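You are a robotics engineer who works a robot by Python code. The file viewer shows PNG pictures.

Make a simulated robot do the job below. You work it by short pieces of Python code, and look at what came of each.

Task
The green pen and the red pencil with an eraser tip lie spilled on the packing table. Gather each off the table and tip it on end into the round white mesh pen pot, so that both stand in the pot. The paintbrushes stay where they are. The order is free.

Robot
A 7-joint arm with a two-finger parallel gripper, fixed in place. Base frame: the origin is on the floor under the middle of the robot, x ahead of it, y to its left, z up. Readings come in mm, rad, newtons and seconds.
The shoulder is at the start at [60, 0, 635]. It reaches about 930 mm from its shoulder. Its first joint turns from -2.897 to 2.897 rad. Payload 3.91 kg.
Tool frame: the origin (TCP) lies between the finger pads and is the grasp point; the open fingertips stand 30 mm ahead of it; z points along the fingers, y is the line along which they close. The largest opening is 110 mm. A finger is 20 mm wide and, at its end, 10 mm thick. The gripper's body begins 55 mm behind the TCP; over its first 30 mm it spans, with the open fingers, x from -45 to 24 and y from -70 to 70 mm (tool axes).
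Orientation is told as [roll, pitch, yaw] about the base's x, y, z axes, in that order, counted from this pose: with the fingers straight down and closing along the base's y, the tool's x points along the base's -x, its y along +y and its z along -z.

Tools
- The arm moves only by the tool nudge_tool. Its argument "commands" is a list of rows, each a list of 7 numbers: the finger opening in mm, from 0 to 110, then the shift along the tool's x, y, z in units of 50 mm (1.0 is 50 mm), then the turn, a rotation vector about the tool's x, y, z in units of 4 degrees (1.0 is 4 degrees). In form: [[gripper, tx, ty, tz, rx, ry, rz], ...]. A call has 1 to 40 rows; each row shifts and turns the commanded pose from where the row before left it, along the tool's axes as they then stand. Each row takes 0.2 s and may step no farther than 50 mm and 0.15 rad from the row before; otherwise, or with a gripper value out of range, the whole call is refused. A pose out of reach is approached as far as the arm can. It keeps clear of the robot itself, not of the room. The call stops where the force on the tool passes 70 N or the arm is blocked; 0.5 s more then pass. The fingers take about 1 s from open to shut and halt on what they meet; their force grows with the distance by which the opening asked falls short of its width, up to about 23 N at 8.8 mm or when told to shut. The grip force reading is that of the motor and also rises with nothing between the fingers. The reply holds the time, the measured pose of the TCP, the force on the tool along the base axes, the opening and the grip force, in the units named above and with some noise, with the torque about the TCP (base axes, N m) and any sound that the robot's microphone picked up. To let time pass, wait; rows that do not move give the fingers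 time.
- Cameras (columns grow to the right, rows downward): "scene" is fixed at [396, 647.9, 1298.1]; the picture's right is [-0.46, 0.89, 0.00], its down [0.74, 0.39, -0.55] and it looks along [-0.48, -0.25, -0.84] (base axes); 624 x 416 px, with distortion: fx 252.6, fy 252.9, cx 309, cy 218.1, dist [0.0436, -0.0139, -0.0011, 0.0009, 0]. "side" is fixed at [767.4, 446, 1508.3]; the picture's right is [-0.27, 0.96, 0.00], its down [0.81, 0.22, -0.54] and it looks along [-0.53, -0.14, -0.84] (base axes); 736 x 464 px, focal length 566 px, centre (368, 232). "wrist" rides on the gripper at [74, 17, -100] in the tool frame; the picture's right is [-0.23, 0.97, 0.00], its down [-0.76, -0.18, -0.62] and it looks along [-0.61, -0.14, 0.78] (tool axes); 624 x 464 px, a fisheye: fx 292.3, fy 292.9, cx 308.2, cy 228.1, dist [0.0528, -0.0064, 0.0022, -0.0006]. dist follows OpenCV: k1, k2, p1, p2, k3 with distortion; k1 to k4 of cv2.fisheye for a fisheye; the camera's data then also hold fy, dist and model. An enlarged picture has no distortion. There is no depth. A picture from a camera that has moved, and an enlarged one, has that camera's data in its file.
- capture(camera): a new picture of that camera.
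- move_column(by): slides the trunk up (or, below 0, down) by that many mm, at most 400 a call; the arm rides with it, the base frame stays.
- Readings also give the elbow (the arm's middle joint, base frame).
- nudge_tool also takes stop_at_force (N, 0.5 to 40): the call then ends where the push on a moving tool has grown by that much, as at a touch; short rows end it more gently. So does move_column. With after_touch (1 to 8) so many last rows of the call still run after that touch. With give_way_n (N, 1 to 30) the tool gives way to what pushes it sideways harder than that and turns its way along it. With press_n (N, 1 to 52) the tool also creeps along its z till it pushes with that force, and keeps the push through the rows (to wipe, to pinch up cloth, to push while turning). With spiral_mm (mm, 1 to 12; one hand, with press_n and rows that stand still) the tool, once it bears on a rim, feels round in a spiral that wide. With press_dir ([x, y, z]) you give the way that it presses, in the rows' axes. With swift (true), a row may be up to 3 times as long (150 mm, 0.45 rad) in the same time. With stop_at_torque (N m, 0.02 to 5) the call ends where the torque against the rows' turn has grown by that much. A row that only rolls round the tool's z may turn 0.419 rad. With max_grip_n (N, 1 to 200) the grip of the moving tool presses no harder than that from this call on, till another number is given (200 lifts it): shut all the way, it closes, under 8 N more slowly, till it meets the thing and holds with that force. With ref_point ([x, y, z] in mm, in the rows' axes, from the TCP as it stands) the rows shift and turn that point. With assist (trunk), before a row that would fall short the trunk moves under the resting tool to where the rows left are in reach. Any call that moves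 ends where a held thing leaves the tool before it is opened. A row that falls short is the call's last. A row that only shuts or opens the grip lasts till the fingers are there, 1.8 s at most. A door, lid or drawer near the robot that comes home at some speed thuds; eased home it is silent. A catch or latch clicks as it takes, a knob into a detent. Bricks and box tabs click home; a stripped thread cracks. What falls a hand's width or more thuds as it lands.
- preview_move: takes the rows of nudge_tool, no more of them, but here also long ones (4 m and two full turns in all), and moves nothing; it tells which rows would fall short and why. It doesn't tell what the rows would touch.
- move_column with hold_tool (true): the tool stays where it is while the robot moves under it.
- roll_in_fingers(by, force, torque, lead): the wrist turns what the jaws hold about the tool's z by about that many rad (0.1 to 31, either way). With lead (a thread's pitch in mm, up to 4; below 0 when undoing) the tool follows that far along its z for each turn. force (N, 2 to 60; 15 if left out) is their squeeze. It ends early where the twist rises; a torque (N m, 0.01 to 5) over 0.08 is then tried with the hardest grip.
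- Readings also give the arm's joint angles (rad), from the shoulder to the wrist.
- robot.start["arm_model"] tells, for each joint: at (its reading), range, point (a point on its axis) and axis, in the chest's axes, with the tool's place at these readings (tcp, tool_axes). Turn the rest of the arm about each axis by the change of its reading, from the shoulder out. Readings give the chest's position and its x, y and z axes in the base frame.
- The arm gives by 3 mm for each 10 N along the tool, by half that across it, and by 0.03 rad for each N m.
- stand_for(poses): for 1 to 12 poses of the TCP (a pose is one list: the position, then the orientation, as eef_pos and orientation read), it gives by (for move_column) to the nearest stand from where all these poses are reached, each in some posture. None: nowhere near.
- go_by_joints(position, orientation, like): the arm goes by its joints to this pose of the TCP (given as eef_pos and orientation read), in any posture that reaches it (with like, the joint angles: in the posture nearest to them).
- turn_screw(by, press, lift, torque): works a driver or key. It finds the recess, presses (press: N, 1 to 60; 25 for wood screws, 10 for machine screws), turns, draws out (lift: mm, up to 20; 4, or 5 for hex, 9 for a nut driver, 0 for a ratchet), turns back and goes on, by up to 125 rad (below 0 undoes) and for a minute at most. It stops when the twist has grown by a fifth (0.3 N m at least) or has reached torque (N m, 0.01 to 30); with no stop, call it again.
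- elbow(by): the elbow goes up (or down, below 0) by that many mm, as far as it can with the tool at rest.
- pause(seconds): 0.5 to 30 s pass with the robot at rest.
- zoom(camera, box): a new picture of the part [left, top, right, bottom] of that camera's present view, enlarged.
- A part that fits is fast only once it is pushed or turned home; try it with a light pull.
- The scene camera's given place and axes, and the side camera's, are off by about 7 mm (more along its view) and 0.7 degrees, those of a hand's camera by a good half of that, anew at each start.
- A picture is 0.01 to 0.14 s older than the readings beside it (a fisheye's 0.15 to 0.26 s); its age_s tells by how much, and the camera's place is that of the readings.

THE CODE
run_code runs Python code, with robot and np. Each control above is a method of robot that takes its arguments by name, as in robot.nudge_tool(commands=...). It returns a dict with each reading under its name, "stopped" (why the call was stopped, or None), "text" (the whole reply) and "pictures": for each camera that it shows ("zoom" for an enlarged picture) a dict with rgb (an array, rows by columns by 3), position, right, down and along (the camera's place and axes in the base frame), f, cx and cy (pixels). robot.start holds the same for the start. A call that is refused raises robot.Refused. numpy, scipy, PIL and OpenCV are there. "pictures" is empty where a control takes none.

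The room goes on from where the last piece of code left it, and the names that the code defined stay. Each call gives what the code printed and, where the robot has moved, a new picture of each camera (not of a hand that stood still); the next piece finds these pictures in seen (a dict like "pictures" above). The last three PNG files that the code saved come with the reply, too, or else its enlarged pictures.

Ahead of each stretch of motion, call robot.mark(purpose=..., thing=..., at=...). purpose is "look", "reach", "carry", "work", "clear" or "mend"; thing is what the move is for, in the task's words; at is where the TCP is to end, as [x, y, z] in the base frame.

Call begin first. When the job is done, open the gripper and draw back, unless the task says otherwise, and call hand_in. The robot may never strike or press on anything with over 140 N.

Request:
begin()

```text
The code runs in /workdir/runs/start0.
time: 0.0
eef_pos: [195.1, 358.8, 976.4]
orientation: [-0.002, 0.0, 0.002]
wrist_force: [-0.8, 0.8, 0.4]
torque: [-0.01, -0.02, 0.01]
width: 110.0
finger_force: 0.0
joint angles: [-1.201, 0.122, 0.007, 1.011, 0.0, 2.007, 1.208]
elbow: [89.6, 79.5, 1000.5]
trunk travel left (down, up): [-190.0, 0.0]
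chest position: [0.9, 2.5, 634.7]
chest axes: [[1.0, 0.0, -0.0002], [0.0, 1.0, -0.0028], [0.0002, 0.0028, 1.0]]
at 0 s; pictures: scene, wrist, side
```

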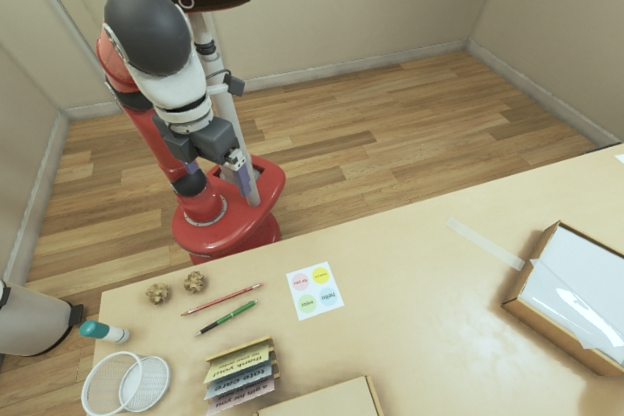

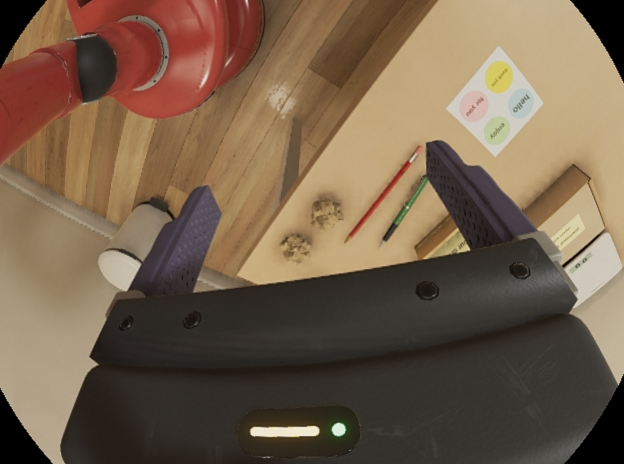

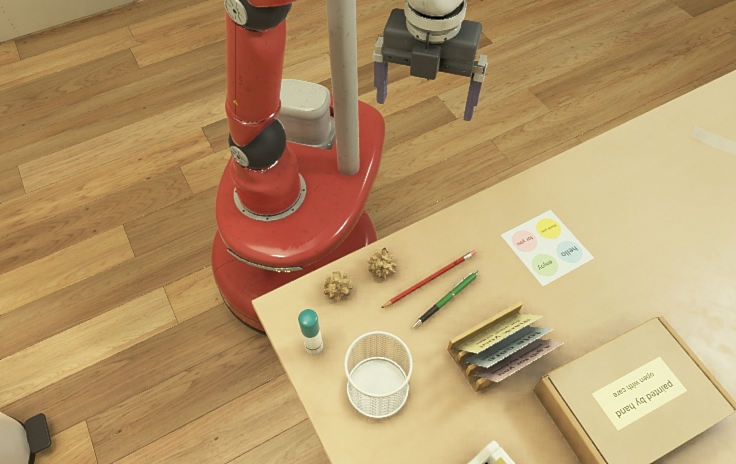

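```python
print(robot.start.keys())
for k,v in robot.start.items():
    if k not in('pictures',): print(k,v)
for k,p in robot.start['pictures'].items():
    print(k,{a:b for a,b in p.items() if a!='rgb'})
z1=robot.zoom(camera='side',box=[360,230,510,345])
z2=robot.zoom(camera='side',box=[290,300,450,430])
z3=robot.zoom(camera='scene',box=[165,255,285,350])
for z in (z1,z2,z3):
    p=z['pictures']['zoom'];print({a:b for a,b in p.items() if a!='rgb'},p['rgb'].shape)
```

```text
dict_keys(['stopped', 'text', 'time', 'eef_pos', 'orientation', 'wrist_force', 'torque', 'width', 'finger_force', 'joint angles', 'elbow', 'trunk travel left (down, up)', 'chest position', 'chest axes', 'pictures', 'arm_model'])
stopped None
text time: 0.0
eef_pos: [195.1, 358.8, 976.4]
orientation: [-0.002, 0.0, 0.002]
wrist_force: [-0.8, 0.8, 0.4]
torque: [-0.01, -0.02, 0.01]
width: 110.0
finger_force: 0.0
joint angles: [-1.201, 0.122, 0.007, 1.011, 0.0, 2.007, 1.208]
elbow: [89.6, 79.5, 1000.5]
trunk travel left (down, up): [-190.0, 0.0]
chest position: [0.9, 2.5, 634.7]
chest axes: [[1.0, 0.0, -0.0002], [0.0, 1.0, -0.0028], [0.0002, 0.0028, 1.0]]
time 0.0
eef_pos [195.1, 358.8, 976.4]
orientation [-0.002, 0.0, 0.002]
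wrist_force [-0.8, 0.8, 0.4]
torque [-0.01, -0.02, 0.01]
width 110.0
finger_force 0.0
joint angles [-1.201, 0.122, 0.007, 1.011, 0.0, 2.007, 1.208]
elbow [89.6, 79.5, 1000.5]
trunk travel left (down, up) [-190.0, 0.0]
chest position [0.9, 2.5, 634.7]
chest axes [[1.0, 0.0, -0.0002], [0.0, 1.0, -0.0028], [0.0002, 0.0028, 1.0]]
arm_model {'at': [-1.20166, 0.12252, 0.00611, 1.01055, -0.00017, 2.00695, 1.20777], 'range': [[-2.86234, 2.86234], [-1.46608, 2.05949], [-2.56563, 2.56563], [0.03491, 2.56563], [-2.86234, 2.86234], [-2.00713, 2.00713], [-3.00197, 3.00197]], 'point': [[59.9, -1.3, -167.3], [59.8, -1.8, 0.2], [64.8, 10.7, 111.7], [89.7, 75.1, 367.4], [119.5, 153.4, 449.0], [195.2, 352.1, 549.2], [195.2, 352.4, 479.2]], 'axis': [[0.0002, 0.0028, -1.0], [-0.9326, 0.3608, 0.0008], [0.0438, 0.1111, 0.9928], [-0.9348, 0.3551, 0.0015], [0.3218, 0.8453, 0.4265], [-0.9348, 0.3552, 0.0014], [0.0003, 0.0047, -1.0]], 'slides': [False, False, False, False, False, False, False], 'tcp': [195.2, 353.0, 344.2], 'tool_axes': [[-1.0, 0.0, -0.0003], [0.0, 1.0, 0.0047], [0.0003, 0.0047, -1.0]]}
scene {'position': array([ 396. ,  647.9, 1298.1]), 'right': array([-0.4603,  0.8878,  0.    ]), 'down': array([ 0.7441,  0.3858, -0.5455]), 'along': array([-0.4843, -0.2511, -0.8381]), 'f': 252.6, 'cx': 309.0, 'cy': 218.1, 'fy': 252.9, 'dist': array([ 0.0436, -0.0139, -0.0011,  0.0009,  0.    ]), 'model': 'radial', 'age_s': 0.057}
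wrist {'position': array([ 123.3,  374.7, 1075.8]), 'right': array([ 0.2278,  0.9737, -0.0013]), 'down': array([ 0.761 , -0.1772,  0.624 ]), 'along': array([ 0.6074, -0.1432, -0.7813]), 'f': 292.3, 'cx': 308.2, 'cy': 228.1, 'fy': 292.9, 'dist': array([ 0.0528, -0.0064,  0.0022, -0.0006]), 'model': 'fisheye', 'age_s': 0.205}
side {'position': array([ 767.4,  446. , 1508.3]), 'right': array([-0.2661,  0.9639,  0.    ]), 'down': array([ 0.8083,  0.2232, -0.5448]), 'along': array([-0.5251, -0.145 , -0.8386]), 'f': 565.5, 'cx': 368.0, 'cy': 232.0, 'age_s': 0.058}
{'position': array([ 767.4,  446. , 1508.3]), 'right': array([-0.2661,  0.9639,  0.    ]), 'down': array([ 0.8083,  0.2232, -0.5448]), 'along': array([-0.5251, -0.145 , -0.8386]), 'f': 2281.6, 'cx': 97.7, 'cy': 8.1, 'age_s': 0.058} (464, 736, 3)
{'position': array([ 767.4,  446. , 1508.3]), 'right': array([-0.2661,  0.9639,  0.    ]), 'down': array([ 0.8083,  0.2232, -0.5448]), 'along': array([-0.5251, -0.145 , -0.8386]), 'f': 2018.3, 'cx': 360.9, 'cy': -242.7, 'age_s': 0.058} (464, 736, 3)
{'position': array([ 396. ,  647.9, 1298.1]), 'right': array([-0.4603,  0.8878,  0.    ]), 'down': array([ 0.7441,  0.3858, -0.5455]), 'along': array([-0.4843, -0.2511, -0.8381]), 'f': 1111.8, 'cx': 677.7, 'cy': -161.0, 'age_s': 0.057} (414, 624, 3)
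at 0 s; pictures: 002_zoom.png, 003_zoom.png, 004_zoom.png
```

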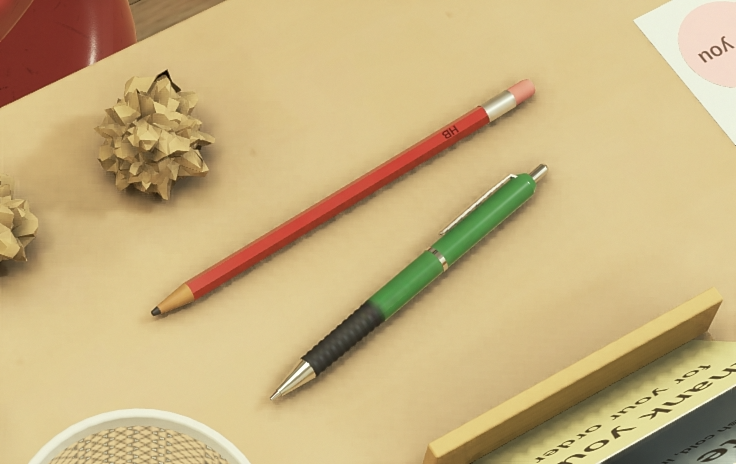

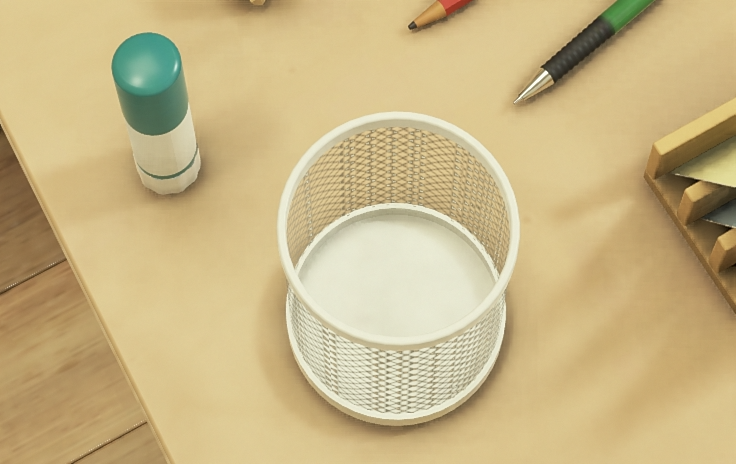

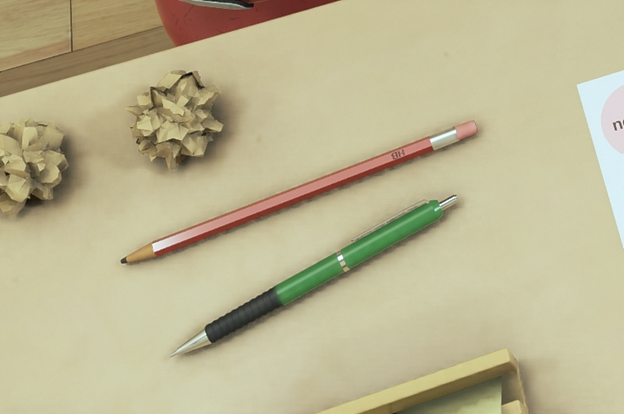

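```python
Z1,Z2,Z3=[z['pictures']['zoom'] for z in (z1,z2,z3)]
Z4=robot.zoom(camera='wrist',box=[320,130,450,260])['pictures']['zoom']
Z5=robot.zoom(camera='scene',box=[60,310,200,416])['pictures']['zoom']
Z6=robot.zoom(camera='side',box=[420,280,620,464])['pictures']['zoom']
for p in (Z4,Z5,Z6):
    print({a:b for a,b in p.items() if a!='rgb'},p['rgb'].shape)
```

```text
{'position': array([ 123.3,  374.7, 1075.8]), 'right': array([ 0.2278,  0.9737, -0.0013]), 'down': array([ 0.761 , -0.1772,  0.624 ]), 'along': array([ 0.6074, -0.1432, -0.7813]), 'f': 1252.6, 'cx': -51.1, 'cy': 471.3, 'age_s': 0.205} (624, 624, 3)
{'position': array([ 396. ,  647.9, 1298.1]), 'right': array([-0.4603,  0.8878,  0.    ]), 'down': array([ 0.7441,  0.3858, -0.5455]), 'along': array([-0.4843, -0.2511, -0.8381]), 'f': 1006.4, 'cx': 1007.6, 'cy': -357.1, 'age_s': 0.057} (414, 624, 3)
{'position': array([ 767.4,  446. , 1508.3]), 'right': array([-0.2661,  0.9639,  0.    ]), 'down': array([ 0.8083,  0.2232, -0.5448]), 'along': array([-0.5251, -0.145 , -0.8386]), 'f': 1426.0, 'cx': -15.3, 'cy': -121.0, 'age_s': 0.058} (464, 736, 3)
at 0 s; pictures: 005_zoom.png, 006_zoom.png, 007_zoom.png
```

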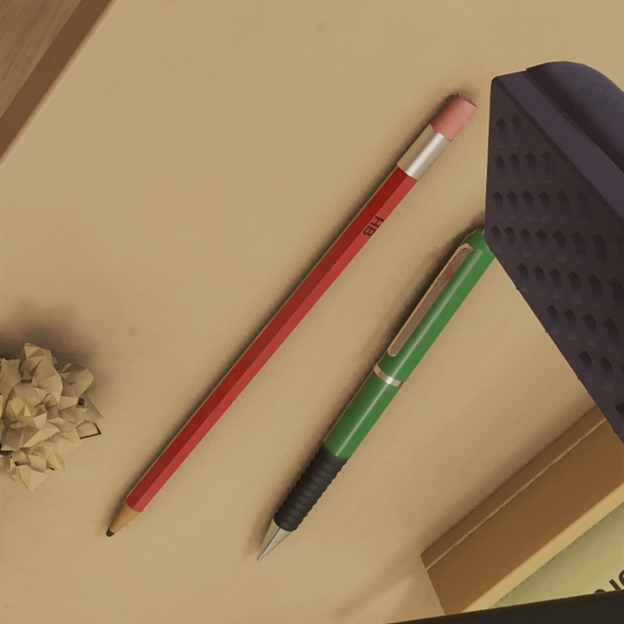

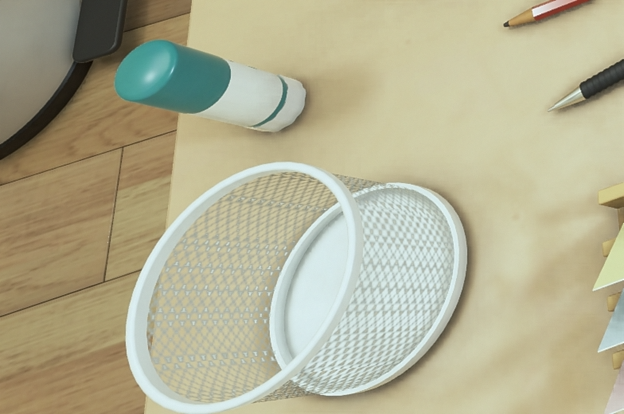

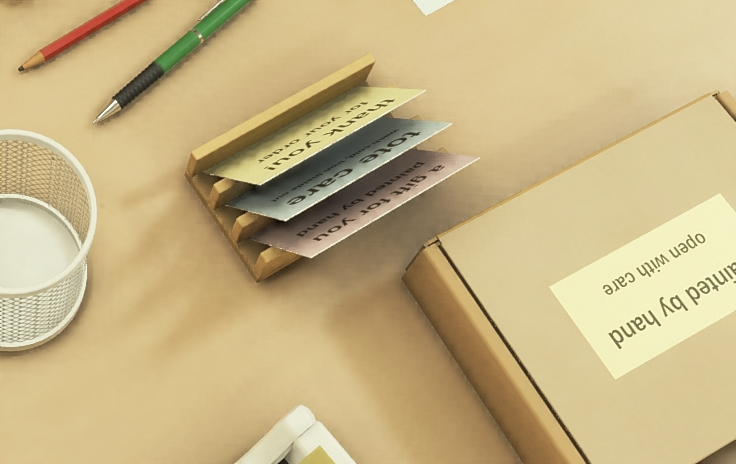

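```python
import cv2
from scipy.spatial.transform import Rotation as Rot, Slerp
np.set_printoptions(precision=3,suppress=True)
def ray(p,uv):
    u,v=uv
    if p.get('model')=='fisheye':
        K=np.array([[p['f'],0,p['cx']],[0,p['fy'],p['cy']],[0,0,1]])
        x,y=cv2.fisheye.undistortPoints(np.array([[[u,v]]],float),K,np.array(p['dist'],float))[0,0]
    elif p.get('model')=='radial':
        K=np.array([[p['f'],0,p['cx']],[0,p['fy'],p['cy']],[0,0,1]])
        x,y=cv2.undistortPoints(np.array([[[u,v]]],float),K,np.array(p['dist'],float))[0,0]
    else:
        x=(u-p['cx'])/p['f'];y=(v-p['cy'])/p['f']
    d=p['along']+x*p['right']+y*p['down']
    return np.array(p['position'],float),d/np.linalg.norm(d)
def tri(*obs):
    A=np.zeros((3,3));b=np.zeros(3);rs=[]
    for p,uv in obs:
        o,d=ray(p,uv);M=np.eye(3)-np.outer(d,d);A+=M;b+=M@o;rs.append((o,M))
    X=np.linalg.solve(A,b)
    return X,[round(float(np.linalg.norm(M@(X-o))),1) for o,M in rs]
def onz(p,uv,z):
    o,d=ray(p,uv);return o+d*(z-o[2])/d[2]
def proj(p,X):
    X=np.atleast_2d(X)-p['position']
    c=np.stack([X@p['right'],X@p['down'],X@p['along']],1)
    if p.get('model')=='fisheye':
        K=np.array([[p['f'],0,p['cx']],[0,p['fy'],p['cy']],[0,0,1]])
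        return cv2.fisheye.projectPoints(c[None],np.zeros(3),np.zeros(3),K,np.array(p['dist'],float))[0][0]
    if p.get('model')=='radial':
        K=np.array([[p['f'],0,p['cx']],[0,p['fy'],p['cy']],[0,0,1]])
        return cv2.projectPoints(c,np.zeros(3),np.zeros(3),K,np.array(p['dist'],float))[0][:,0]
    return np.stack([p['cx']+p['f']*c[:,0]/c[:,2],p['cy']+p['f']*c[:,1]/c[:,2]],1)
pts={'pencil tip':[(Z1,(152,313)),(Z3,(121,262)),(Z4,(108,536))],
'pencil end':[(Z1,(532,87)),(Z3,(476,127)),(Z4,(468,100))],
'pencil ferrule':[(Z1,(485,114)),(Z3,(431,144)),(Z4,(407,174))],
'pen tip':[(Z1,(271,399)),(Z3,(170,356)),(Z4,(258,560))],
'pen ring':[(Z1,(439,258)),(Z3,(342,262)),(Z4,(388,376))],
'pen grip':[(Z1,(376,311)),(Z3,(278,296)),(Z4,(335,452))],
'pen end':[(Z1,(546,167)),(Z3,(456,198))]}
for k,o in pts.items():
    print(k,*tri(*o))
    if len(o)==3:
        print('    ',tri(o[0],o[1]),tri(o[0],o[2]),tri(o[1],o[2]))
```

```text
pencil tip [413.692 364.743 753.119] [5.4, 3.6, 2.4]
     (array([413.836, 366.474, 754.517]), [4.4, 4.4]) (array([415.667, 365.815, 751.126]), [3.5, 3.5]) (array([411.395, 362.83 , 755.901]), [0.5, 0.5])
pencil end [282.65  480.277 754.494] [6.9, 5.7, 1.7]
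     (array([286.405, 482.14 , 763.138]), [5.9, 5.9]) (array([283.679, 483.703, 749.333]), [3.3, 3.3]) (array([280.567, 476.662, 758.194]), [1.1, 1.1])
pencil ferrule [300.113 464.845 755.034] [6.9, 5.1, 2.2]
     (array([303.351, 467.162, 763.287]), [5.5, 5.5]) (array([301.256, 467.714, 750.597]), [3.8, 3.8]) (array([298.189, 461.325, 757.949]), [0.7, 0.7])
pen tip [435.029 413.704 754.496] [5.9, 4.5, 2.3]
     (array([434.758, 414.976, 754.818]), [5.1, 5.1]) (array([437.752, 415.288, 752.266]), [3.5, 3.5]) (array([431.82 , 411.487, 758.256]), [0.5, 0.5])
pen ring [366.068 459.22  756.247] [7.0, 4.6, 2.9]
     (array([367.492, 461.63 , 762.053]), [5.5, 5.5]) (array([367.904, 461.531, 753.023]), [4.4, 4.4]) (array([363.954, 455.703, 758.629]), [0.1, 0.1])
pen grip [392.324 441.802 755.797] [6.6, 4.8, 2.5]
     (array([392.787, 443.681, 758.813]), [5.6, 5.6]) (array([394.733, 443.875, 752.841]), [4.0, 4.0]) (array([389.568, 438.788, 759.127]), [0.3, 0.3])
pen end [319.592 492.697 763.003] [6.0, 6.0]
at 0 s; pictures: none, as the robot has not moved
```

```python
from scipy.optimize import least_squares
from PIL import Image, ImageDraw
def circ(P):
    P=np.array(P);A=np.c_[2*P[:,:2],np.ones(len(P))];b=(P[:,:2]**2).sum(1)
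    s=np.linalg.lstsq(A,b,rcond=None)[0];r=np.sqrt(s[2]+s[0]**2+s[1]**2)
    return s[:2],r,np.std(np.linalg.norm(P[:,:2]-s[:2],axis=1))
rim2=[(399,117),(283,228),(515,232),(397,343),(317,150),(481,150),(316,311),(480,312)]
base2=[(397,425),(286,318),(507,318),(320,394),(474,394)]
rim5=[(288,167),(356,232),(132,330),(195,410),(200,201),(305,360),(150,268),(340,300),(338,188)]
base5=[(467,252),(440,335),(375,386),(345,395),(450,205)]
for z in (745,750,755):
    print(z,circ([onz(Z2,u,z) for u in base2]),circ([onz(Z5,u,z) for u in base5]))
for z in (830,840,850,860,870):
    print(z,circ([onz(Z2,u,z) for u in rim2]),circ([onz(Z5,u,z) for u in rim5]))
print('glue top',tri((Z2,(147,60)),(Z5,(143,68))))
S=robot.start['pictures']
print('cards',tri((Z6,(426,90)),(S['scene'],(268,347))),tri((Z6,(261,185)),(S['scene'],(203,383))),tri((Z6,(480,158)),(S['scene'],(275,389))))
print('rack',tri((Z1,(716,290)),(Z3,(508,349))),onz(Z6,(186,175),750),onz(Z6,(259,281),750))
print('ball',tri((Z1,(155,135)),(Z3,(175,118))))
print('box',onz(Z6,(403,280),750),tri((Z6,(717,92)),(S['scene'],(367,376))))
print('table corner',onz(S['side'],(252,301),750),onz(S['side'],(735,70),750),onz(S['side'],(330,463),750))
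```

```text
745 (array([529.967, 394.515]), np.float64(42.2636941903121), np.float64(0.03366354086364049)) (array([526.214, 385.137]), np.float64(40.81898479033073), np.float64(0.34801591513274277))
750 (array([531.522, 394.852]), np.float64(41.986845676030875), np.float64(0.033443027691446074)) (array([525.037, 387.512]), np.float64(40.44998293903832), np.float64(0.3448698663610216))
755 (array([533.077, 395.19 ]), np.float64(41.70999716174626), np.float64(0.033222514519297544)) (array([523.86 , 389.888]), np.float64(40.08098108774144), np.float64(0.3417238175892403))
830 (array([527.039, 393.342]), np.float64(40.64678763503404), np.float64(0.26613187389409976)) (array([528.884, 379.897]), np.float64(40.47317242427692), np.float64(0.49554680361195064))
840 (array([530.582, 394.119]), np.float64(40.04754264557821), np.float64(0.26220836108420026)) (array([526.045, 385.622]), np.float64(39.60854579697104), np.float64(0.4849604587366614))
850 (array([534.126, 394.895]), np.float64(39.448297656108934), np.float64(0.2582848482743277)) (array([523.206, 391.347]), np.float64(38.74391916966479), np.float64(0.4743741138613727))
860 (array([537.669, 395.671]), np.float64(38.84905266665106), np.float64(0.25436133546443934)) (array([520.368, 397.073]), np.float64(37.87929254234969), np.float64(0.4637877689861012))
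870 (array([541.213, 396.448]), np.float64(38.24980767719524), np.float64(0.2504378226545519)) (array([517.529, 402.798]), np.float64(37.01466591504398), np.float64(0.453201424110827))
glue top (array([493.582, 289.213, 843.635]), [3.2, 3.2])
cards (array([390.428, 574.444, 817.731]), [15.3, 15.3]) (array([473.002, 505.082, 820.981]), [6.8, 6.8]) (array([428.786, 609.68 , 820.134]), [7.5, 7.5])
rack (array([366.007, 555.192, 786.043]), [7.1, 7.1]) [452.759 475.799 750.   ] [501.111 524.975 750.   ]
ball (array([350.387, 350.986, 770.502]), [4.2, 4.2])
box [480.031 599.306 750.   ] (array([344.071, 735.62 , 794.562]), [8.5, 8.5])
table corner [455.819 181.673 750.   ] [-265.12   908.864  750.   ] [640.888 361.25  750.   ]
at 0 s; pictures: none, as the robot has not moved
```

```python
Z7=robot.zoom(camera='side',box=[360,0,510,130])['pictures']['zoom']
Z8=robot.zoom(camera='scene',box=[140,60,290,210])['pictures']['zoom']
Z9=robot.zoom(camera='side',box=[430,260,495,310])['pictures']['zoom']
```

```text
at 0 s; pictures: 008_zoom.png, 009_zoom.png, 010_zoom.png
```

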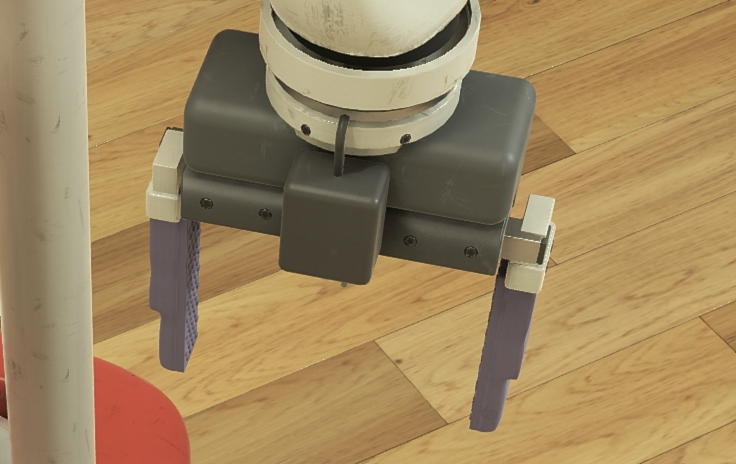

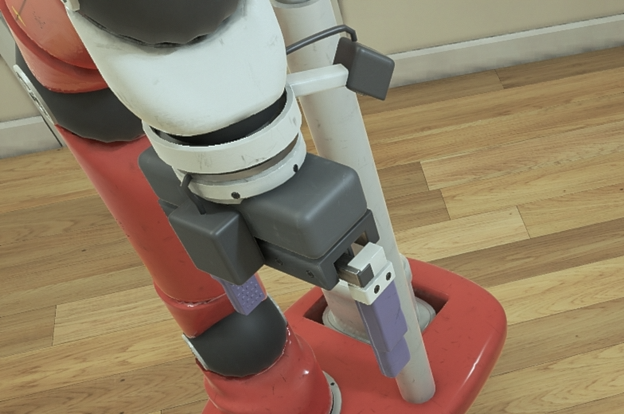

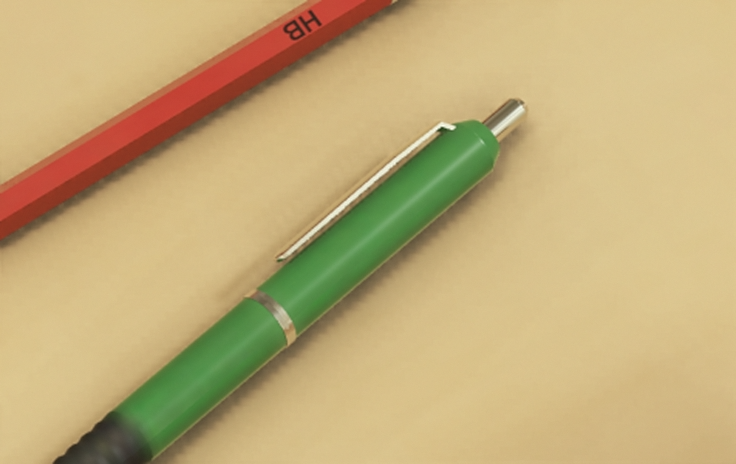

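```python
R0=np.diag([-1.,1,-1])
def o2R(o): return Rot.from_euler('xyz',o).as_matrix()@R0
def R2o(R): return Rot.from_matrix(R@R0).as_euler('xyz')
def pose(r): return np.array(r['eef_pos'],float),o2R(r['orientation'])
def rows_from(p,R,seq):
    rows=[]
    for g,p2,R2 in seq:
        t=R.T@(p2-p)/50; w=Rot.from_matrix(R.T@R2).as_rotvec()/np.radians(4)
        rows.append([float(g),*map(float,t),*map(float,w)]);p,R=p2,R2
    return rows
def ease(n,a=0.3):
    t=(np.arange(n)+.5)/n; v=np.minimum(1,np.minimum(t,1-t)/a); s=np.cumsum(v); return s/s[-1]
def slerp(Ra,Rb,s): return Ra@Rot.from_rotvec(s*Rot.from_matrix(Ra.T@Rb).as_rotvec()).as_matrix()
def line(p,R,p2,R2,g,n):
    return [(g,p+(p2-p)*s,slerp(R,R2,s)) for s in ease(n)]
DN=np.array([0,0,-1.])
def unit(v): v=np.array(v,float); return v/np.linalg.norm(v)
def graspR(d,th):
    th=np.radians(th);z=DN*np.cos(th)+d*np.sin(th);x=-d*np.cos(th)+DN*np.sin(th)
    return np.stack([x,np.cross(z,x),z],1)
def hdir(a): a=np.radians(a);return np.array([np.cos(a),np.sin(a),0])
def show(r): print(r['text'])
cur=robot.start
p0,Rc=pose(cur)
for k,o in pts.items(): print(k,[onz(p,u,755)[:2] for p,u in o])
print('barrel end',onz(Z9,(478,147),755),'clicker',onz(Z9,(520,103),755),'clip',onz(Z9,(278,258),758),onz(Z9,(445,123),758),'ring',onz(Z9,(271,317),755))
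print('dia',np.linalg.norm(onz(Z9,(250,289),755)-onz(Z9,(292,345),755)))
tip=np.array([433,412,755.]);d=unit([0.835,-0.55,0])
Rg=graspR(d,10);G=tip-118*d;pg=G-Rg[:,2]*27
for az in (-20,-33,-50):
    Rr=graspR(hdir(az),10-66)
    tl=Rg.T@(tip-pg)
    pr=np.array([528,390,757.])+8*hdir(az)-Rr@tl
    seq=[(32,pg-70*Rg[:,2],Rg),(32,pg,Rg),(32,pg+[0,0,100],Rg),(32,pr+[0,0,110],Rr),(32,pr,Rr)]
    print(az,pg,pr,robot.preview_move(commands=rows_from(p0,Rc,seq))['text'])
```

```text
pencil tip [array([417.435, 369.767]), array([411.21 , 362.828]), array([412.59 , 362.421])]
pencil end [array([286.133, 486.585]), array([280.636, 474.765]), array([281.318, 478.506])]
pencil ferrule [array([302.845, 471.271]), array([298.11 , 459.713]), array([299.277, 462.658])]
pen tip [array([438.555, 418.884]), array([431.772, 410.561]), array([435.429, 411.472])]
pen ring [array([367.908, 465.82 ]), array([363.687, 454.487]), array([366.776, 456.566])]
pen grip [array([395.061, 447.823]), array([389.374, 437.429]), array([393.253, 439.427])]
pen end [array([319.574, 497.509]), array([314.478, 485.353])]
barrel end [329.112 491.835 755.   ] clicker [319.17  497.097 755.   ] clip [359.398 464.145 758.   ] [327.891 485.732 758.   ] ring [368.476 465.119 755.   ]
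dia 11.576762328634988
-20 [330.541 479.488 781.59 ] [511.451 396.023 879.897] would fall short: row 4, 5 (row 4: joint 6 at its end (1 is at the shoulder); short by 208.0 mm and 1.082 rad; no clear posture reaches the last pose from here; with assist the robot looks for a place from which the rows are in reach)
-33 [330.541 479.488 781.59 ] [513.23  399.592 879.897] would fall short: row 4, 5 (row 4: joint 6 at its end (1 is at the shoulder); short by 208.0 mm and 1.065 rad; no clear posture reaches the last pose from here; it does with the tool turned by [0.244, -0.157, -0.436] rad about the base axes; with assist the robot looks for a place from which the rows are in reach)
-50 [330.541 479.488 781.59 ] [516.68  403.491 879.897] would fall short: row 4, 5 (row 4: joint 6 at its end (1 is at the shoulder); short by 201.0 mm and 1.03 rad; another posture of the arm reaches the last pose; with assist the robot looks for a place from which the rows are in reach)
at 0 s; pictures: scene, wrist, side
```

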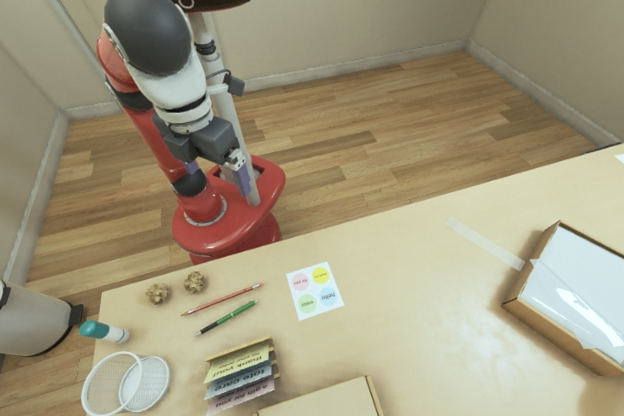

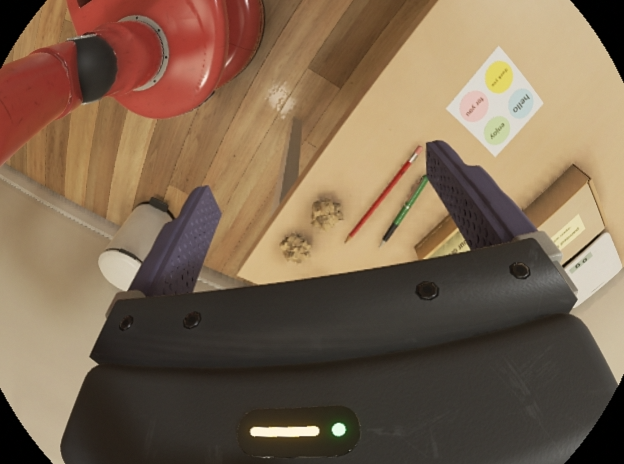

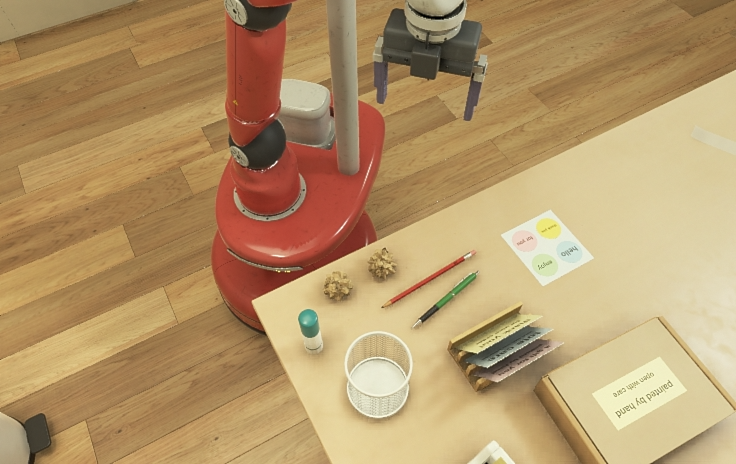

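```python
AM=robot.start['arm_model'];CP=np.array(robot.start['chest position']);CA=np.array(robot.start['chest axes']).T
q_at=np.array(AM['at']);RNG=np.array(AM['range']);PT=np.array(AM['point']);AX=np.array([unit(a) for a in AM['axis']])
def fk(q,allp=False):
    R=np.eye(3);t=np.zeros(3);ps=[]
    for i in range(7):
        ps.append(CP+CA@(R@PT[i]+t))
        Ri=Rot.from_rotvec(AX[i]*(q[i]-q_at[i])).as_matrix()
        t=t+R@(PT[i]-Ri@PT[i]);R=R@Ri
    p=CP+CA@(R@np.array(AM['tcp'])+t);Rt=CA@R@np.array(AM['tool_axes']).T
    return (p,Rt,np.array(ps)) if allp else (p,Rt)
print(fk(q_at))
def ik(p,R,q0):
    def f(q):
        a,b=fk(q);return np.r_[(a-p)/100,Rot.from_matrix(b@R.T).as_rotvec()*3,0.02*(q-q0)]
    s=least_squares(f,np.clip(q0,RNG[:,0]+1e-4,RNG[:,1]-1e-4),bounds=(RNG[:,0],RNG[:,1]))
    return s.x,np.linalg.norm(s.fun[:6])*100
qg,e=ik(pg,Rg,q_at);print(qg,e,fk(qg,True)[2][[3,5]])
for az in (-70,-90,-120,-150,-180,-210,60,90,120,150,180):
    Rr=graspR(hdir(az),10-66)
    pr=np.array([528,390,757.])+8*hdir(az)-Rr@tl
    seq=[(32,pg-70*Rg[:,2],Rg),(32,pg,Rg),(32,pg+[0,0,100],Rg)]
    for s in np.linspace(0,1,9)[1:]:
        seq.append((32,(pg+[0,0,100])*(1-s)+s*(pr+[0,0,110]),graspR(hdir(-33+(az+33)*s),10-66*s)))
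    seq.append((32,pr,Rr))
    q=qg;es=[]
    for g,p,R in seq[2:]:
        qp=q;q,e=ik(p,R,q);es.append(e)
    print(az,round(max(es),1),qp,q,fk(q,True)[2][3])
    print('    ',robot.preview_move(commands=rows_from(p0,Rc,seq))['text'])
```

```text
(array([196.169, 356.464, 977.873]), array([[-1.   ,  0.   ,  0.   ],
       [-0.   ,  1.   ,  0.002],
       [-0.   ,  0.002, -1.   ]]))
[-1.208  0.485 -0.146  1.099 -0.106  1.578  1.661] 0.012391593168524078 [[139.636 193.016 948.627]
 [300.897 499.106 983.493]]
-70 21.0 [-0.35   0.809  0.758  0.211  0.337  1.74   2.166] [-0.065  0.662  0.812  0.928  0.456  1.369  1.88 ] [309.064  44.536 914.258]
     would fall short: row 4, 5, 6, 7, 8, 9, 10, 11 (row 4: joint 6 at its end (1 is at the shoulder); short by 8.0 mm and 0.035 rad; another posture of the arm reaches the last pose; with assist the robot looks for a place from which the rows are in reach)
-90 70.9 [-0.458  0.827  0.59   0.035  0.255  1.674  2.407] [-0.461  0.957  0.587  0.035  0.249  1.69   2.311] [341.953 163.766 824.53 ]
     would fall short: row 4, 5, 6, 7, 8, 9 (row 4: joint 6 at its end (1 is at the shoulder); short by 16.0 mm and 0.087 rad; another posture of the arm reaches the last pose; with assist the robot looks for a place from which the rows are in reach)
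-120 10.0 [-0.414  0.293  0.249  1.038  0.354  0.929  2.636] [-0.334  0.234  0.309  1.447  0.524  0.621  2.404] [172.068  51.651 990.773]
     would fall short: row 4, 5, 6, 7 (row 4: joint 6 at its end (1 is at the shoulder); short by 16.0 mm and 0.122 rad; another posture of the arm reaches the last pose; with assist the robot looks for a place from which the rows are in reach)
-150 7.5 [-1.494  0.454 -1.267  1.082  0.577  0.911  3.002] [-1.656  0.411 -1.26   1.482  0.574  0.564  2.92 ] [ 83.212 163.58  973.423]
     would fall short: row 4, 5, 6 (row 4: joint 6 at its end (1 is at the shoulder); short by 17.0 mm and 0.14 rad; another posture of the arm reaches the last pose; with assist the robot looks for a place from which the rows are in reach)
-180 49.9 [-1.352  1.182 -2.441  1.168  1.57   1.483  3.002] [-1.45   1.366 -2.357  1.418  1.571  1.385  3.002] [130.934 355.977 737.254]
     would fall short: row 4, 5, 11, 12 (row 4: joint 6 at its end (1 is at the shoulder); short by 17.0 mm and 0.175 rad; another posture of the arm reaches the last pose; with assist the robot looks for a place from which the rows are in reach)
-210 150.7 [-1.334  1.303 -2.566  1.306  1.384  1.532  3.002] [-1.346  1.517 -2.566  1.522  1.475  1.554  3.002] [163.783 358.907 686.823]
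     would fall short: row 4, 5, 9, 10, 11, 12 (row 4: joint 6 at its end (1 is at the shoulder); short by 17.0 mm and 0.209 rad; another posture of the arm reaches the last pose; with assist the robot looks for a place from which the rows are in reach)
60 229.1 [-1.307  0.977 -1.644  0.842 -0.001  2.007 -1.498] [-1.27   0.901 -1.235  0.923 -0.     2.007 -1.103] [184.258 277.764 857.636]
     would fall short: row 5, 6, 7, 8, 9, 10, 11, 12 (row 5: joint 6 at its end (1 is at the shoulder); short by 31.0 mm and 0.244 rad; no clear posture reaches the last pose from here; with assist the robot looks for a place from which the rows are in reach)
90 182.3 [-1.22   0.953 -1.551  0.557 -0.001  2.007 -1.753] [-1.222  1.009 -1.368  0.643 -0.     2.007 -1.56 ] [205.464 289.514 827.962]
     would fall short: row 5, 6, 7, 8, 9, 10, 11, 12 (row 5: joint 6 at its end (1 is at the shoulder); short by 32.0 mm and 0.314 rad; no clear posture reaches the last pose from here; with assist the robot looks for a place from which the rows are in reach)
120 146.9 [-1.062  0.899 -1.176  0.211 -0.136  1.995 -1.943] [-1.055  1.019 -1.193  0.243 -0.029  2.007 -1.82 ] [252.217 267.014 819.416]
     would fall short: row 5, 6, 7, 8, 9, 10, 11, 12 (row 5: joint 6 at its end (1 is at the shoulder); short by 33.0 mm and 0.367 rad; no clear posture reaches the last pose from here; it does with the tool turned by [0.14, -0.262, 0.436] rad about the base axes; with assist the robot looks for a place from which the rows are in reach)
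150 126.8 [-1.056  0.823 -0.964  0.211 -0.144  1.732 -2.191] [-1.406  0.725 -1.049  0.936 -0.265  1.329 -1.969] [136.261 254.201 902.605]
     would fall short: row 5, 6, 7, 8, 9, 10, 11, 12 (row 5: joint 6 at its end (1 is at the shoulder); short by 33.0 mm and 0.419 rad; another posture of the arm reaches the last pose; with assist the robot looks for a place from which the rows are in reach)
180 108.0 [-1.338  0.504 -0.909  0.858 -0.167  1.132 -2.467] [-1.555  0.466 -1.017  1.316 -0.298  0.807 -2.266] [ 96.049 186.13  960.48 ]
     would fall short: row 5, 6, 7, 8, 9, 10, 11, 12 (row 5: joint 6 at its end (1 is at the shoulder); short by 33.0 mm and 0.489 rad; another posture of the arm reaches the last pose; with assist the robot looks for a place from which the rows are in reach)
at 0 s; pictures: scene, wrist, side
```

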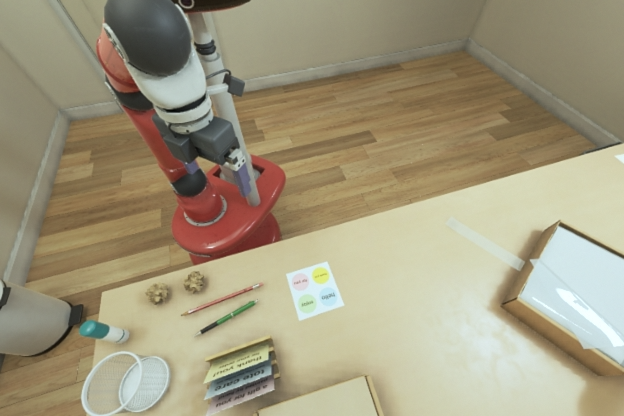

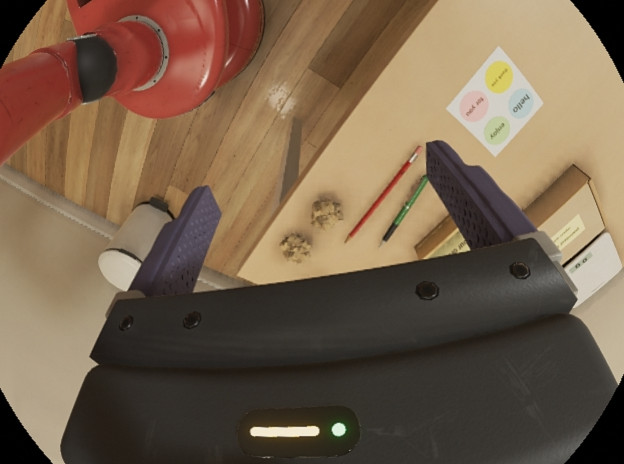

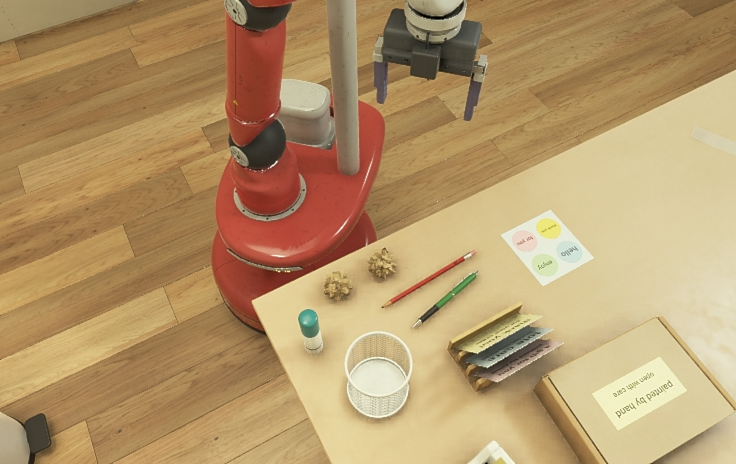

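```python
POT=np.array([528,390,0.]);GLUE=np.array([493.6,289.2,0])
def ss(x): x=np.clip(x,0,1);return x*x*(3-2*x)
def azof(v): return np.degrees(np.arctan2(v[1],v[0]))
def carry(pg,az0,th0,p1,az1,th1,n=26,g=0):
    out=[]
    for t in np.linspace(0,1,n+1)[1:]:
        sy=ss((t-0.10)/0.68);sp=ss((t-0.28)/0.70);sx=ss((t-0.15)/0.85)
        h=p1[2]-pg[2]
        z=pg[2]+75*ss(t/0.38)+(h-75)*ss((t-0.20)/0.72)
        p=pg+(p1-pg)*sx;p[2]=z
        out.append((g,p,graspR(hdir(az0+(az1-az0)*sy),th0+(th1-th0)*sp)))
    return out
def check(seq,tl,q):
    for g,p,R in seq:
        T=p+R@tl;q,e=ik(p,R,q)
        print(p.round(0),'tip',T.round(0),'dpot %.0f dglue %.0f'%(np.linalg.norm((T-POT)[:2]),np.linalg.norm((T-GLUE)[:2])),q.round(2),round(e,1))
for az in (-115,-125,-135):
    Rr=graspR(hdir(az),10-66)
    pr=np.array([528,390,757.])+8*hdir(az)-Rr@tl
    c=carry(pg,azof(d),10,pr+[0,0,108],az,-56)
    seq=[(32,pg-70*Rg[:,2],Rg),(32,pg,Rg)]+c+[(0,pr,Rr)]
    rows=rows_from(p0,Rc,seq)
    a=np.array(rows)[2:-1];print(np.linalg.norm(a[:,1:4],axis=1).max()*50,np.linalg.norm(a[:,4:],axis=1).max()*np.radians(4))
    print(az,robot.preview_move(commands=rows)['text'])
    if az==-125: check(c,tl,qg)
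print(tri((Z7,(368,283)),(Z8,(236,283))),tri((Z7,(383,165)),(Z8,(215,240))))
```

```text
18.10465762967988 0.14251572446108732
-115 would fall short: row 12, 13, 14, 15, 16 (row 12: joint 6 at its end (1 is at the shoulder); short by 15.0 mm and 0.122 rad; another posture of the arm reaches the last pose; with assist the robot looks for a place from which the rows are in reach)
18.271624188924935 0.1544502029316024
-125 would fall short: row 11, 12, 13, 14, 15, 16 (row 11: joint 6 at its end (1 is at the shoulder); short by 4.0 mm and 0.017 rad; another posture of the arm reaches the last pose; with assist the robot looks for a place from which the rows are in reach)
[331. 479. 784.] tip [433. 412. 757.] dpot 98 dglue 137 [-1.21  0.49 -0.15  1.09 -0.11  1.58  1.66] 0.0
[331. 479. 790.] tip [433. 412. 763.] dpot 98 dglue 137 [-1.21  0.49 -0.15  1.07 -0.11  1.6   1.66] 0.0
[331. 479. 798.] tip [433. 412. 772.] dpot 98 dglue 137 [-1.21  0.49 -0.15  1.04 -0.1   1.63  1.66] 0.0
[331. 479. 809.] tip [431. 409. 782.] dpot 99 dglue 135 [-1.2   0.5  -0.15  0.99 -0.1   1.67  1.67] 0.0
[332. 479. 820.] tip [429. 403. 793.] dpot 100 dglue 131 [-1.2   0.52 -0.16  0.93 -0.09  1.72  1.71] 0.0
[336. 478. 832.] tip [427. 395. 805.] dpot 101 dglue 125 [-1.19  0.54 -0.17  0.86 -0.08  1.78  1.77] 0.0
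[342. 475. 845.] tip [424. 385. 818.] dpot 104 dglue 118 [-1.18  0.58 -0.19  0.75 -0.07  1.86  1.83] 0.0
[349. 473. 857.] tip [422. 374. 830.] dpot 108 dglue 111 [-1.15  0.63 -0.2   0.63 -0.04  1.95  1.91] 0.0
[359. 469. 869.] tip [418. 363. 839.] dpot 113 dglue 106 [-1.12  0.66 -0.21  0.54 -0.    2.01  2.  ] 3.4
[369. 465. 878.] tip [414. 354. 843.] dpot 119 dglue 102 [-1.06  0.66 -0.15  0.52  0.    2.01  2.13] 8.6
[381. 461. 887.] tip [410. 346. 845.] dpot 126 dglue 101 [-1.    0.66 -0.07  0.49  0.    2.01  2.27] 10.4
[394. 457. 896.] tip [407. 342. 846.] dpot 130 dglue 102 [-0.93  0.67  0.01  0.44  0.    2.01  2.4 ] 9.5
[407. 452. 906.] tip [405. 341. 848.] dpot 133 dglue 103 [-0.88  0.69  0.07  0.36  0.01  2.01  2.53] 6.3
[421. 447. 916.] tip [405. 342. 849.] dpot 132 dglue 103 [-0.84  0.72  0.09  0.26  0.03  2.01  2.64] 1.9
[435. 442. 927.] tip [409. 346. 850.] dpot 127 dglue 102 [-0.8   0.63  0.09  0.4   0.06  1.86  2.73] 0.0
[449. 437. 937.] tip [416. 351. 851.] dpot 119 dglue 100 [-0.77  0.55  0.08  0.54  0.09  1.71  2.8 ] 0.0
[463. 432. 947.] tip [426. 357. 853.] dpot 107 dglue 96 [-0.74  0.48  0.07  0.66  0.11  1.57  2.85] 0.0
[476. 427. 957.] tip [438. 363. 855.] dpot 94 dglue 92 [-0.72  0.42  0.05  0.75  0.12  1.44  2.89] 0.0
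[489. 422. 965.] tip [453. 369. 858.] dpot 78 dglue 89 [-0.7   0.37  0.04  0.83  0.14  1.31  2.9 ] 0.0
[501. 418. 973.] tip [469. 373. 860.] dpot 62 dglue 87 [-0.68  0.34  0.04  0.89  0.16  1.2   2.89] 0.0
[511. 414. 979.] tip [484. 376. 863.] dpot 46 dglue 87 [-0.64  0.31  0.05  0.95  0.2   1.11  2.85] 0.0
[520. 411. 984.] tip [498. 379. 865.] dpot 32 dglue 90 [-0.61  0.29  0.06  0.99  0.25  1.03  2.81] 0.0
[528. 408. 987.] tip [509. 381. 866.] dpot 21 dglue 93 [-0.59  0.28  0.06  1.03  0.29  0.96  2.77] 0.0
[533. 406. 988.] tip [517. 383. 866.] dpot 13 dglue 97 [-0.57  0.27  0.07  1.06  0.32  0.91  2.74] 0.0
[537. 405. 988.] tip [522. 384. 865.] dpot 9 dglue 99 [-0.56  0.27  0.07  1.07  0.34  0.89  2.72] 0.0
[538. 404. 988.] tip [523. 383. 865.] dpot 8 dglue 99 [-0.56  0.27  0.07  1.07  0.34  0.89  2.71] 0.0
18.431761076372265 0.16721355829681242
-135 would fall short: row 11, 12, 13, 14, 15, 16 (row 11: joint 6 at its end (1 is at the shoulder); short by 6.0 mm and 0.035 rad; another posture of the arm reaches the last pose; with assist the robot looks for a place from which the rows are in reach)
(array([ 247.637,  384.618, 1045.812]), [1.0, 1.0]) (array([ 244.408,  386.192, 1081.552]), [6.8, 6.8])
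at 0 s; pictures: scene, wrist, side
```

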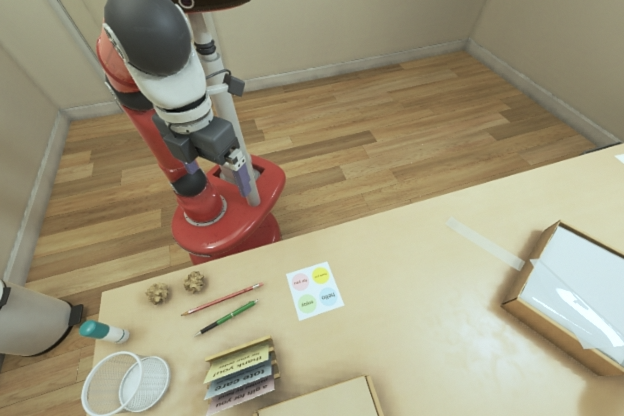

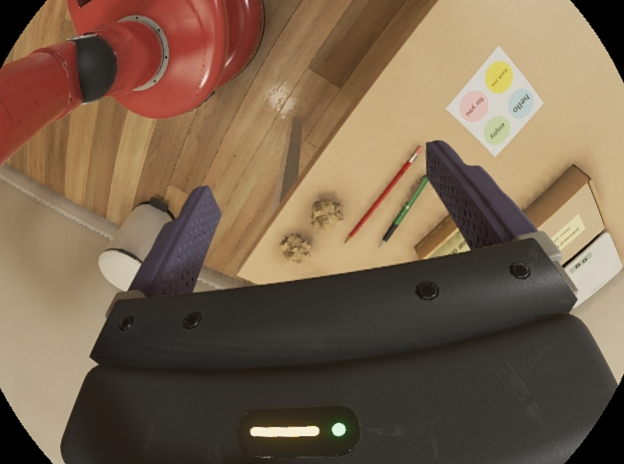

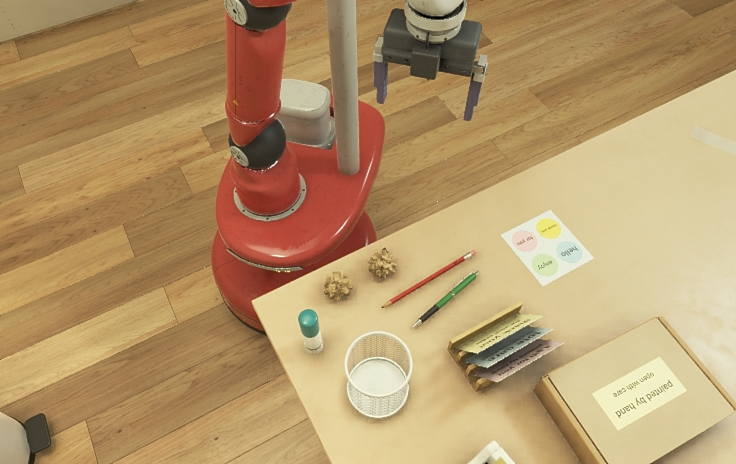

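```python
def carry(pg,az0,th0,p1,az1,th1,n=30,g=0,l=55):
    out=[]
    for t in np.linspace(0,1,n+1)[1:]:
        sy=ss((t-0.08)/0.62);sp=ss((t-0.28)/0.72);sx=ss((t-0.32)/0.68)
        h=p1[2]-pg[2]
        z=pg[2]+l*ss(t/0.28)+(h-l)*ss((t-0.24)/0.68)
        p=pg+(p1-pg)*sx;p[2]=z
        out.append((g,p,graspR(hdir(az0+(az1-az0)*sy),th0+(th1-th0)*sp)))
    return out
for az in (-122,):
    Rr=graspR(hdir(az),10-66)
    pr=np.array([528,390,757.])+8*hdir(az)-Rr@tl
    c=carry(pg,azof(d),10,pr+[0,0,108],az,-56)
    seq=[(32,pg-70*Rg[:,2],Rg),(32,pg,Rg)]+c+[(0,pr,Rr)]
    rows=rows_from(p0,Rc,seq)
    a=np.array(rows)[2:-1];print(np.linalg.norm(a[:,1:4],axis=1).max()*50,np.linalg.norm(a[:,4:],axis=1).max()*np.radians(4))
    print(az,robot.preview_move(commands=rows)['text'])
    check(c,tl,qg)
ppre=pg+[0,0,50]
seq=line(p0,Rc,ppre,Rg,32,12)
print(robot.preview_move(commands=rows_from(p0,Rc,seq))['text'])
```

```text
19.33122949074039 0.13309767344651124
-122 every row is in reach
[331. 479. 784.] tip [433. 412. 757.] dpot 98 dglue 137 [-1.21  0.49 -0.15  1.09 -0.11  1.58  1.66] 0.0
[331. 479. 789.] tip [433. 412. 763.] dpot 98 dglue 137 [-1.21  0.49 -0.15  1.07 -0.11  1.6   1.66] 0.0
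[331. 479. 798.] tip [433. 412. 771.] dpot 98 dglue 137 [-1.21  0.49 -0.15  1.04 -0.1   1.63  1.66] 0.0
[331. 479. 807.] tip [431. 409. 781.] dpot 99 dglue 135 [-1.21  0.5  -0.15  1.   -0.1   1.67  1.68] 0.0
[331. 479. 817.] tip [427. 404. 790.] dpot 102 dglue 133 [-1.21  0.52 -0.16  0.95 -0.09  1.71  1.72] 0.0
[331. 479. 826.] tip [422. 397. 799.] dpot 107 dglue 130 [-1.21  0.53 -0.17  0.89 -0.08  1.76  1.78] 0.0
[331. 479. 833.] tip [414. 390. 806.] dpot 114 dglue 128 [-1.21  0.56 -0.19  0.84 -0.07  1.81  1.85] 0.0
[331. 479. 837.] tip [405. 382. 810.] dpot 123 dglue 128 [-1.21  0.58 -0.2   0.79 -0.05  1.85  1.94] 0.0
[331. 479. 840.] tip [394. 374. 813.] dpot 135 dglue 131 [-1.2   0.6  -0.22  0.74 -0.03  1.89  2.04] 0.0
[331. 479. 844.] tip [381. 368. 816.] dpot 149 dglue 137 [-1.2   0.61 -0.23  0.7   0.    1.93  2.15] 0.0
[333. 478. 850.] tip [369. 363. 818.] dpot 161 dglue 144 [-1.18  0.63 -0.24  0.66  0.04  1.95  2.26] 0.0
[338. 477. 858.] tip [360. 359. 821.] dpot 171 dglue 151 [-1.16  0.63 -0.25  0.63  0.09  1.96  2.37] 0.0
[346. 474. 866.] tip [352. 356. 824.] dpot 179 dglue 156 [-1.13  0.62 -0.26  0.61  0.13  1.95  2.48] 0.0
[355. 471. 876.] tip [348. 355. 826.] dpot 184 dglue 160 [-1.11  0.6  -0.27  0.62  0.17  1.92  2.58] 0.0
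[366. 467. 886.] tip [346. 356. 829.] dpot 185 dglue 162 [-1.09  0.57 -0.28  0.64  0.2   1.87  2.67] 0.0
[379. 462. 897.] tip [349. 359. 832.] dpot 182 dglue 161 [-1.07  0.54 -0.3   0.67  0.23  1.81  2.75] 0.0
[392. 457. 908.] tip [355. 362. 835.] dpot 175 dglue 157 [-1.06  0.51 -0.32  0.7   0.24  1.74  2.81] 0.0
[407. 452. 919.] tip [365. 365. 839.] dpot 165 dglue 149 [-1.05  0.47 -0.33  0.74  0.25  1.66  2.85] 0.0
[422. 447. 930.] tip [378. 368. 842.] dpot 152 dglue 140 [-1.04  0.44 -0.35  0.78  0.26  1.57  2.88] 0.0
[437. 441. 941.] tip [394. 371. 846.] dpot 135 dglue 128 [-1.02  0.41 -0.36  0.82  0.27  1.49  2.88] 0.0
[452. 436. 951.] tip [412. 372. 850.] dpot 117 dglue 116 [-1.    0.38 -0.36  0.85  0.29  1.41  2.86] 0.0
[467. 430. 960.] tip [431. 374. 854.] dpot 98 dglue 105 [-0.97  0.36 -0.36  0.88  0.33  1.33  2.82] 0.0
[481. 425. 968.] tip [450. 375. 858.] dpot 80 dglue 97 [-0.94  0.34 -0.35  0.91  0.36  1.26  2.78] 0.0
[494. 420. 975.] tip [467. 377. 861.] dpot 63 dglue 92 [-0.91  0.32 -0.35  0.94  0.4   1.19  2.74] 0.0
[506. 416. 981.] tip [483. 378. 864.] dpot 47 dglue 90 [-0.89  0.31 -0.34  0.97  0.45  1.13  2.7 ] 0.0
[517. 412. 985.] tip [496. 380. 866.] dpot 33 dglue 91 [-0.86  0.3  -0.34  0.99  0.49  1.07  2.65] 0.0
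[525. 409. 988.] tip [508. 381. 866.] dpot 22 dglue 93 [-0.84  0.3  -0.33  1.01  0.53  1.02  2.61] 0.0
[532. 407. 988.] tip [516. 382. 866.] dpot 14 dglue 96 [-0.82  0.29 -0.32  1.04  0.56  0.99  2.58] 0.0
[536. 405. 988.] tip [522. 383. 865.] dpot 9 dglue 98 [-0.81  0.29 -0.32  1.05  0.58  0.96  2.56] 0.0
[537. 405. 988.] tip [524. 383. 865.] dpot 8 dglue 99 [-0.81  0.29 -0.32  1.06  0.59  0.95  2.55] 0.0
every row is in reach
at 0 s; pictures: scene, wrist, side
```

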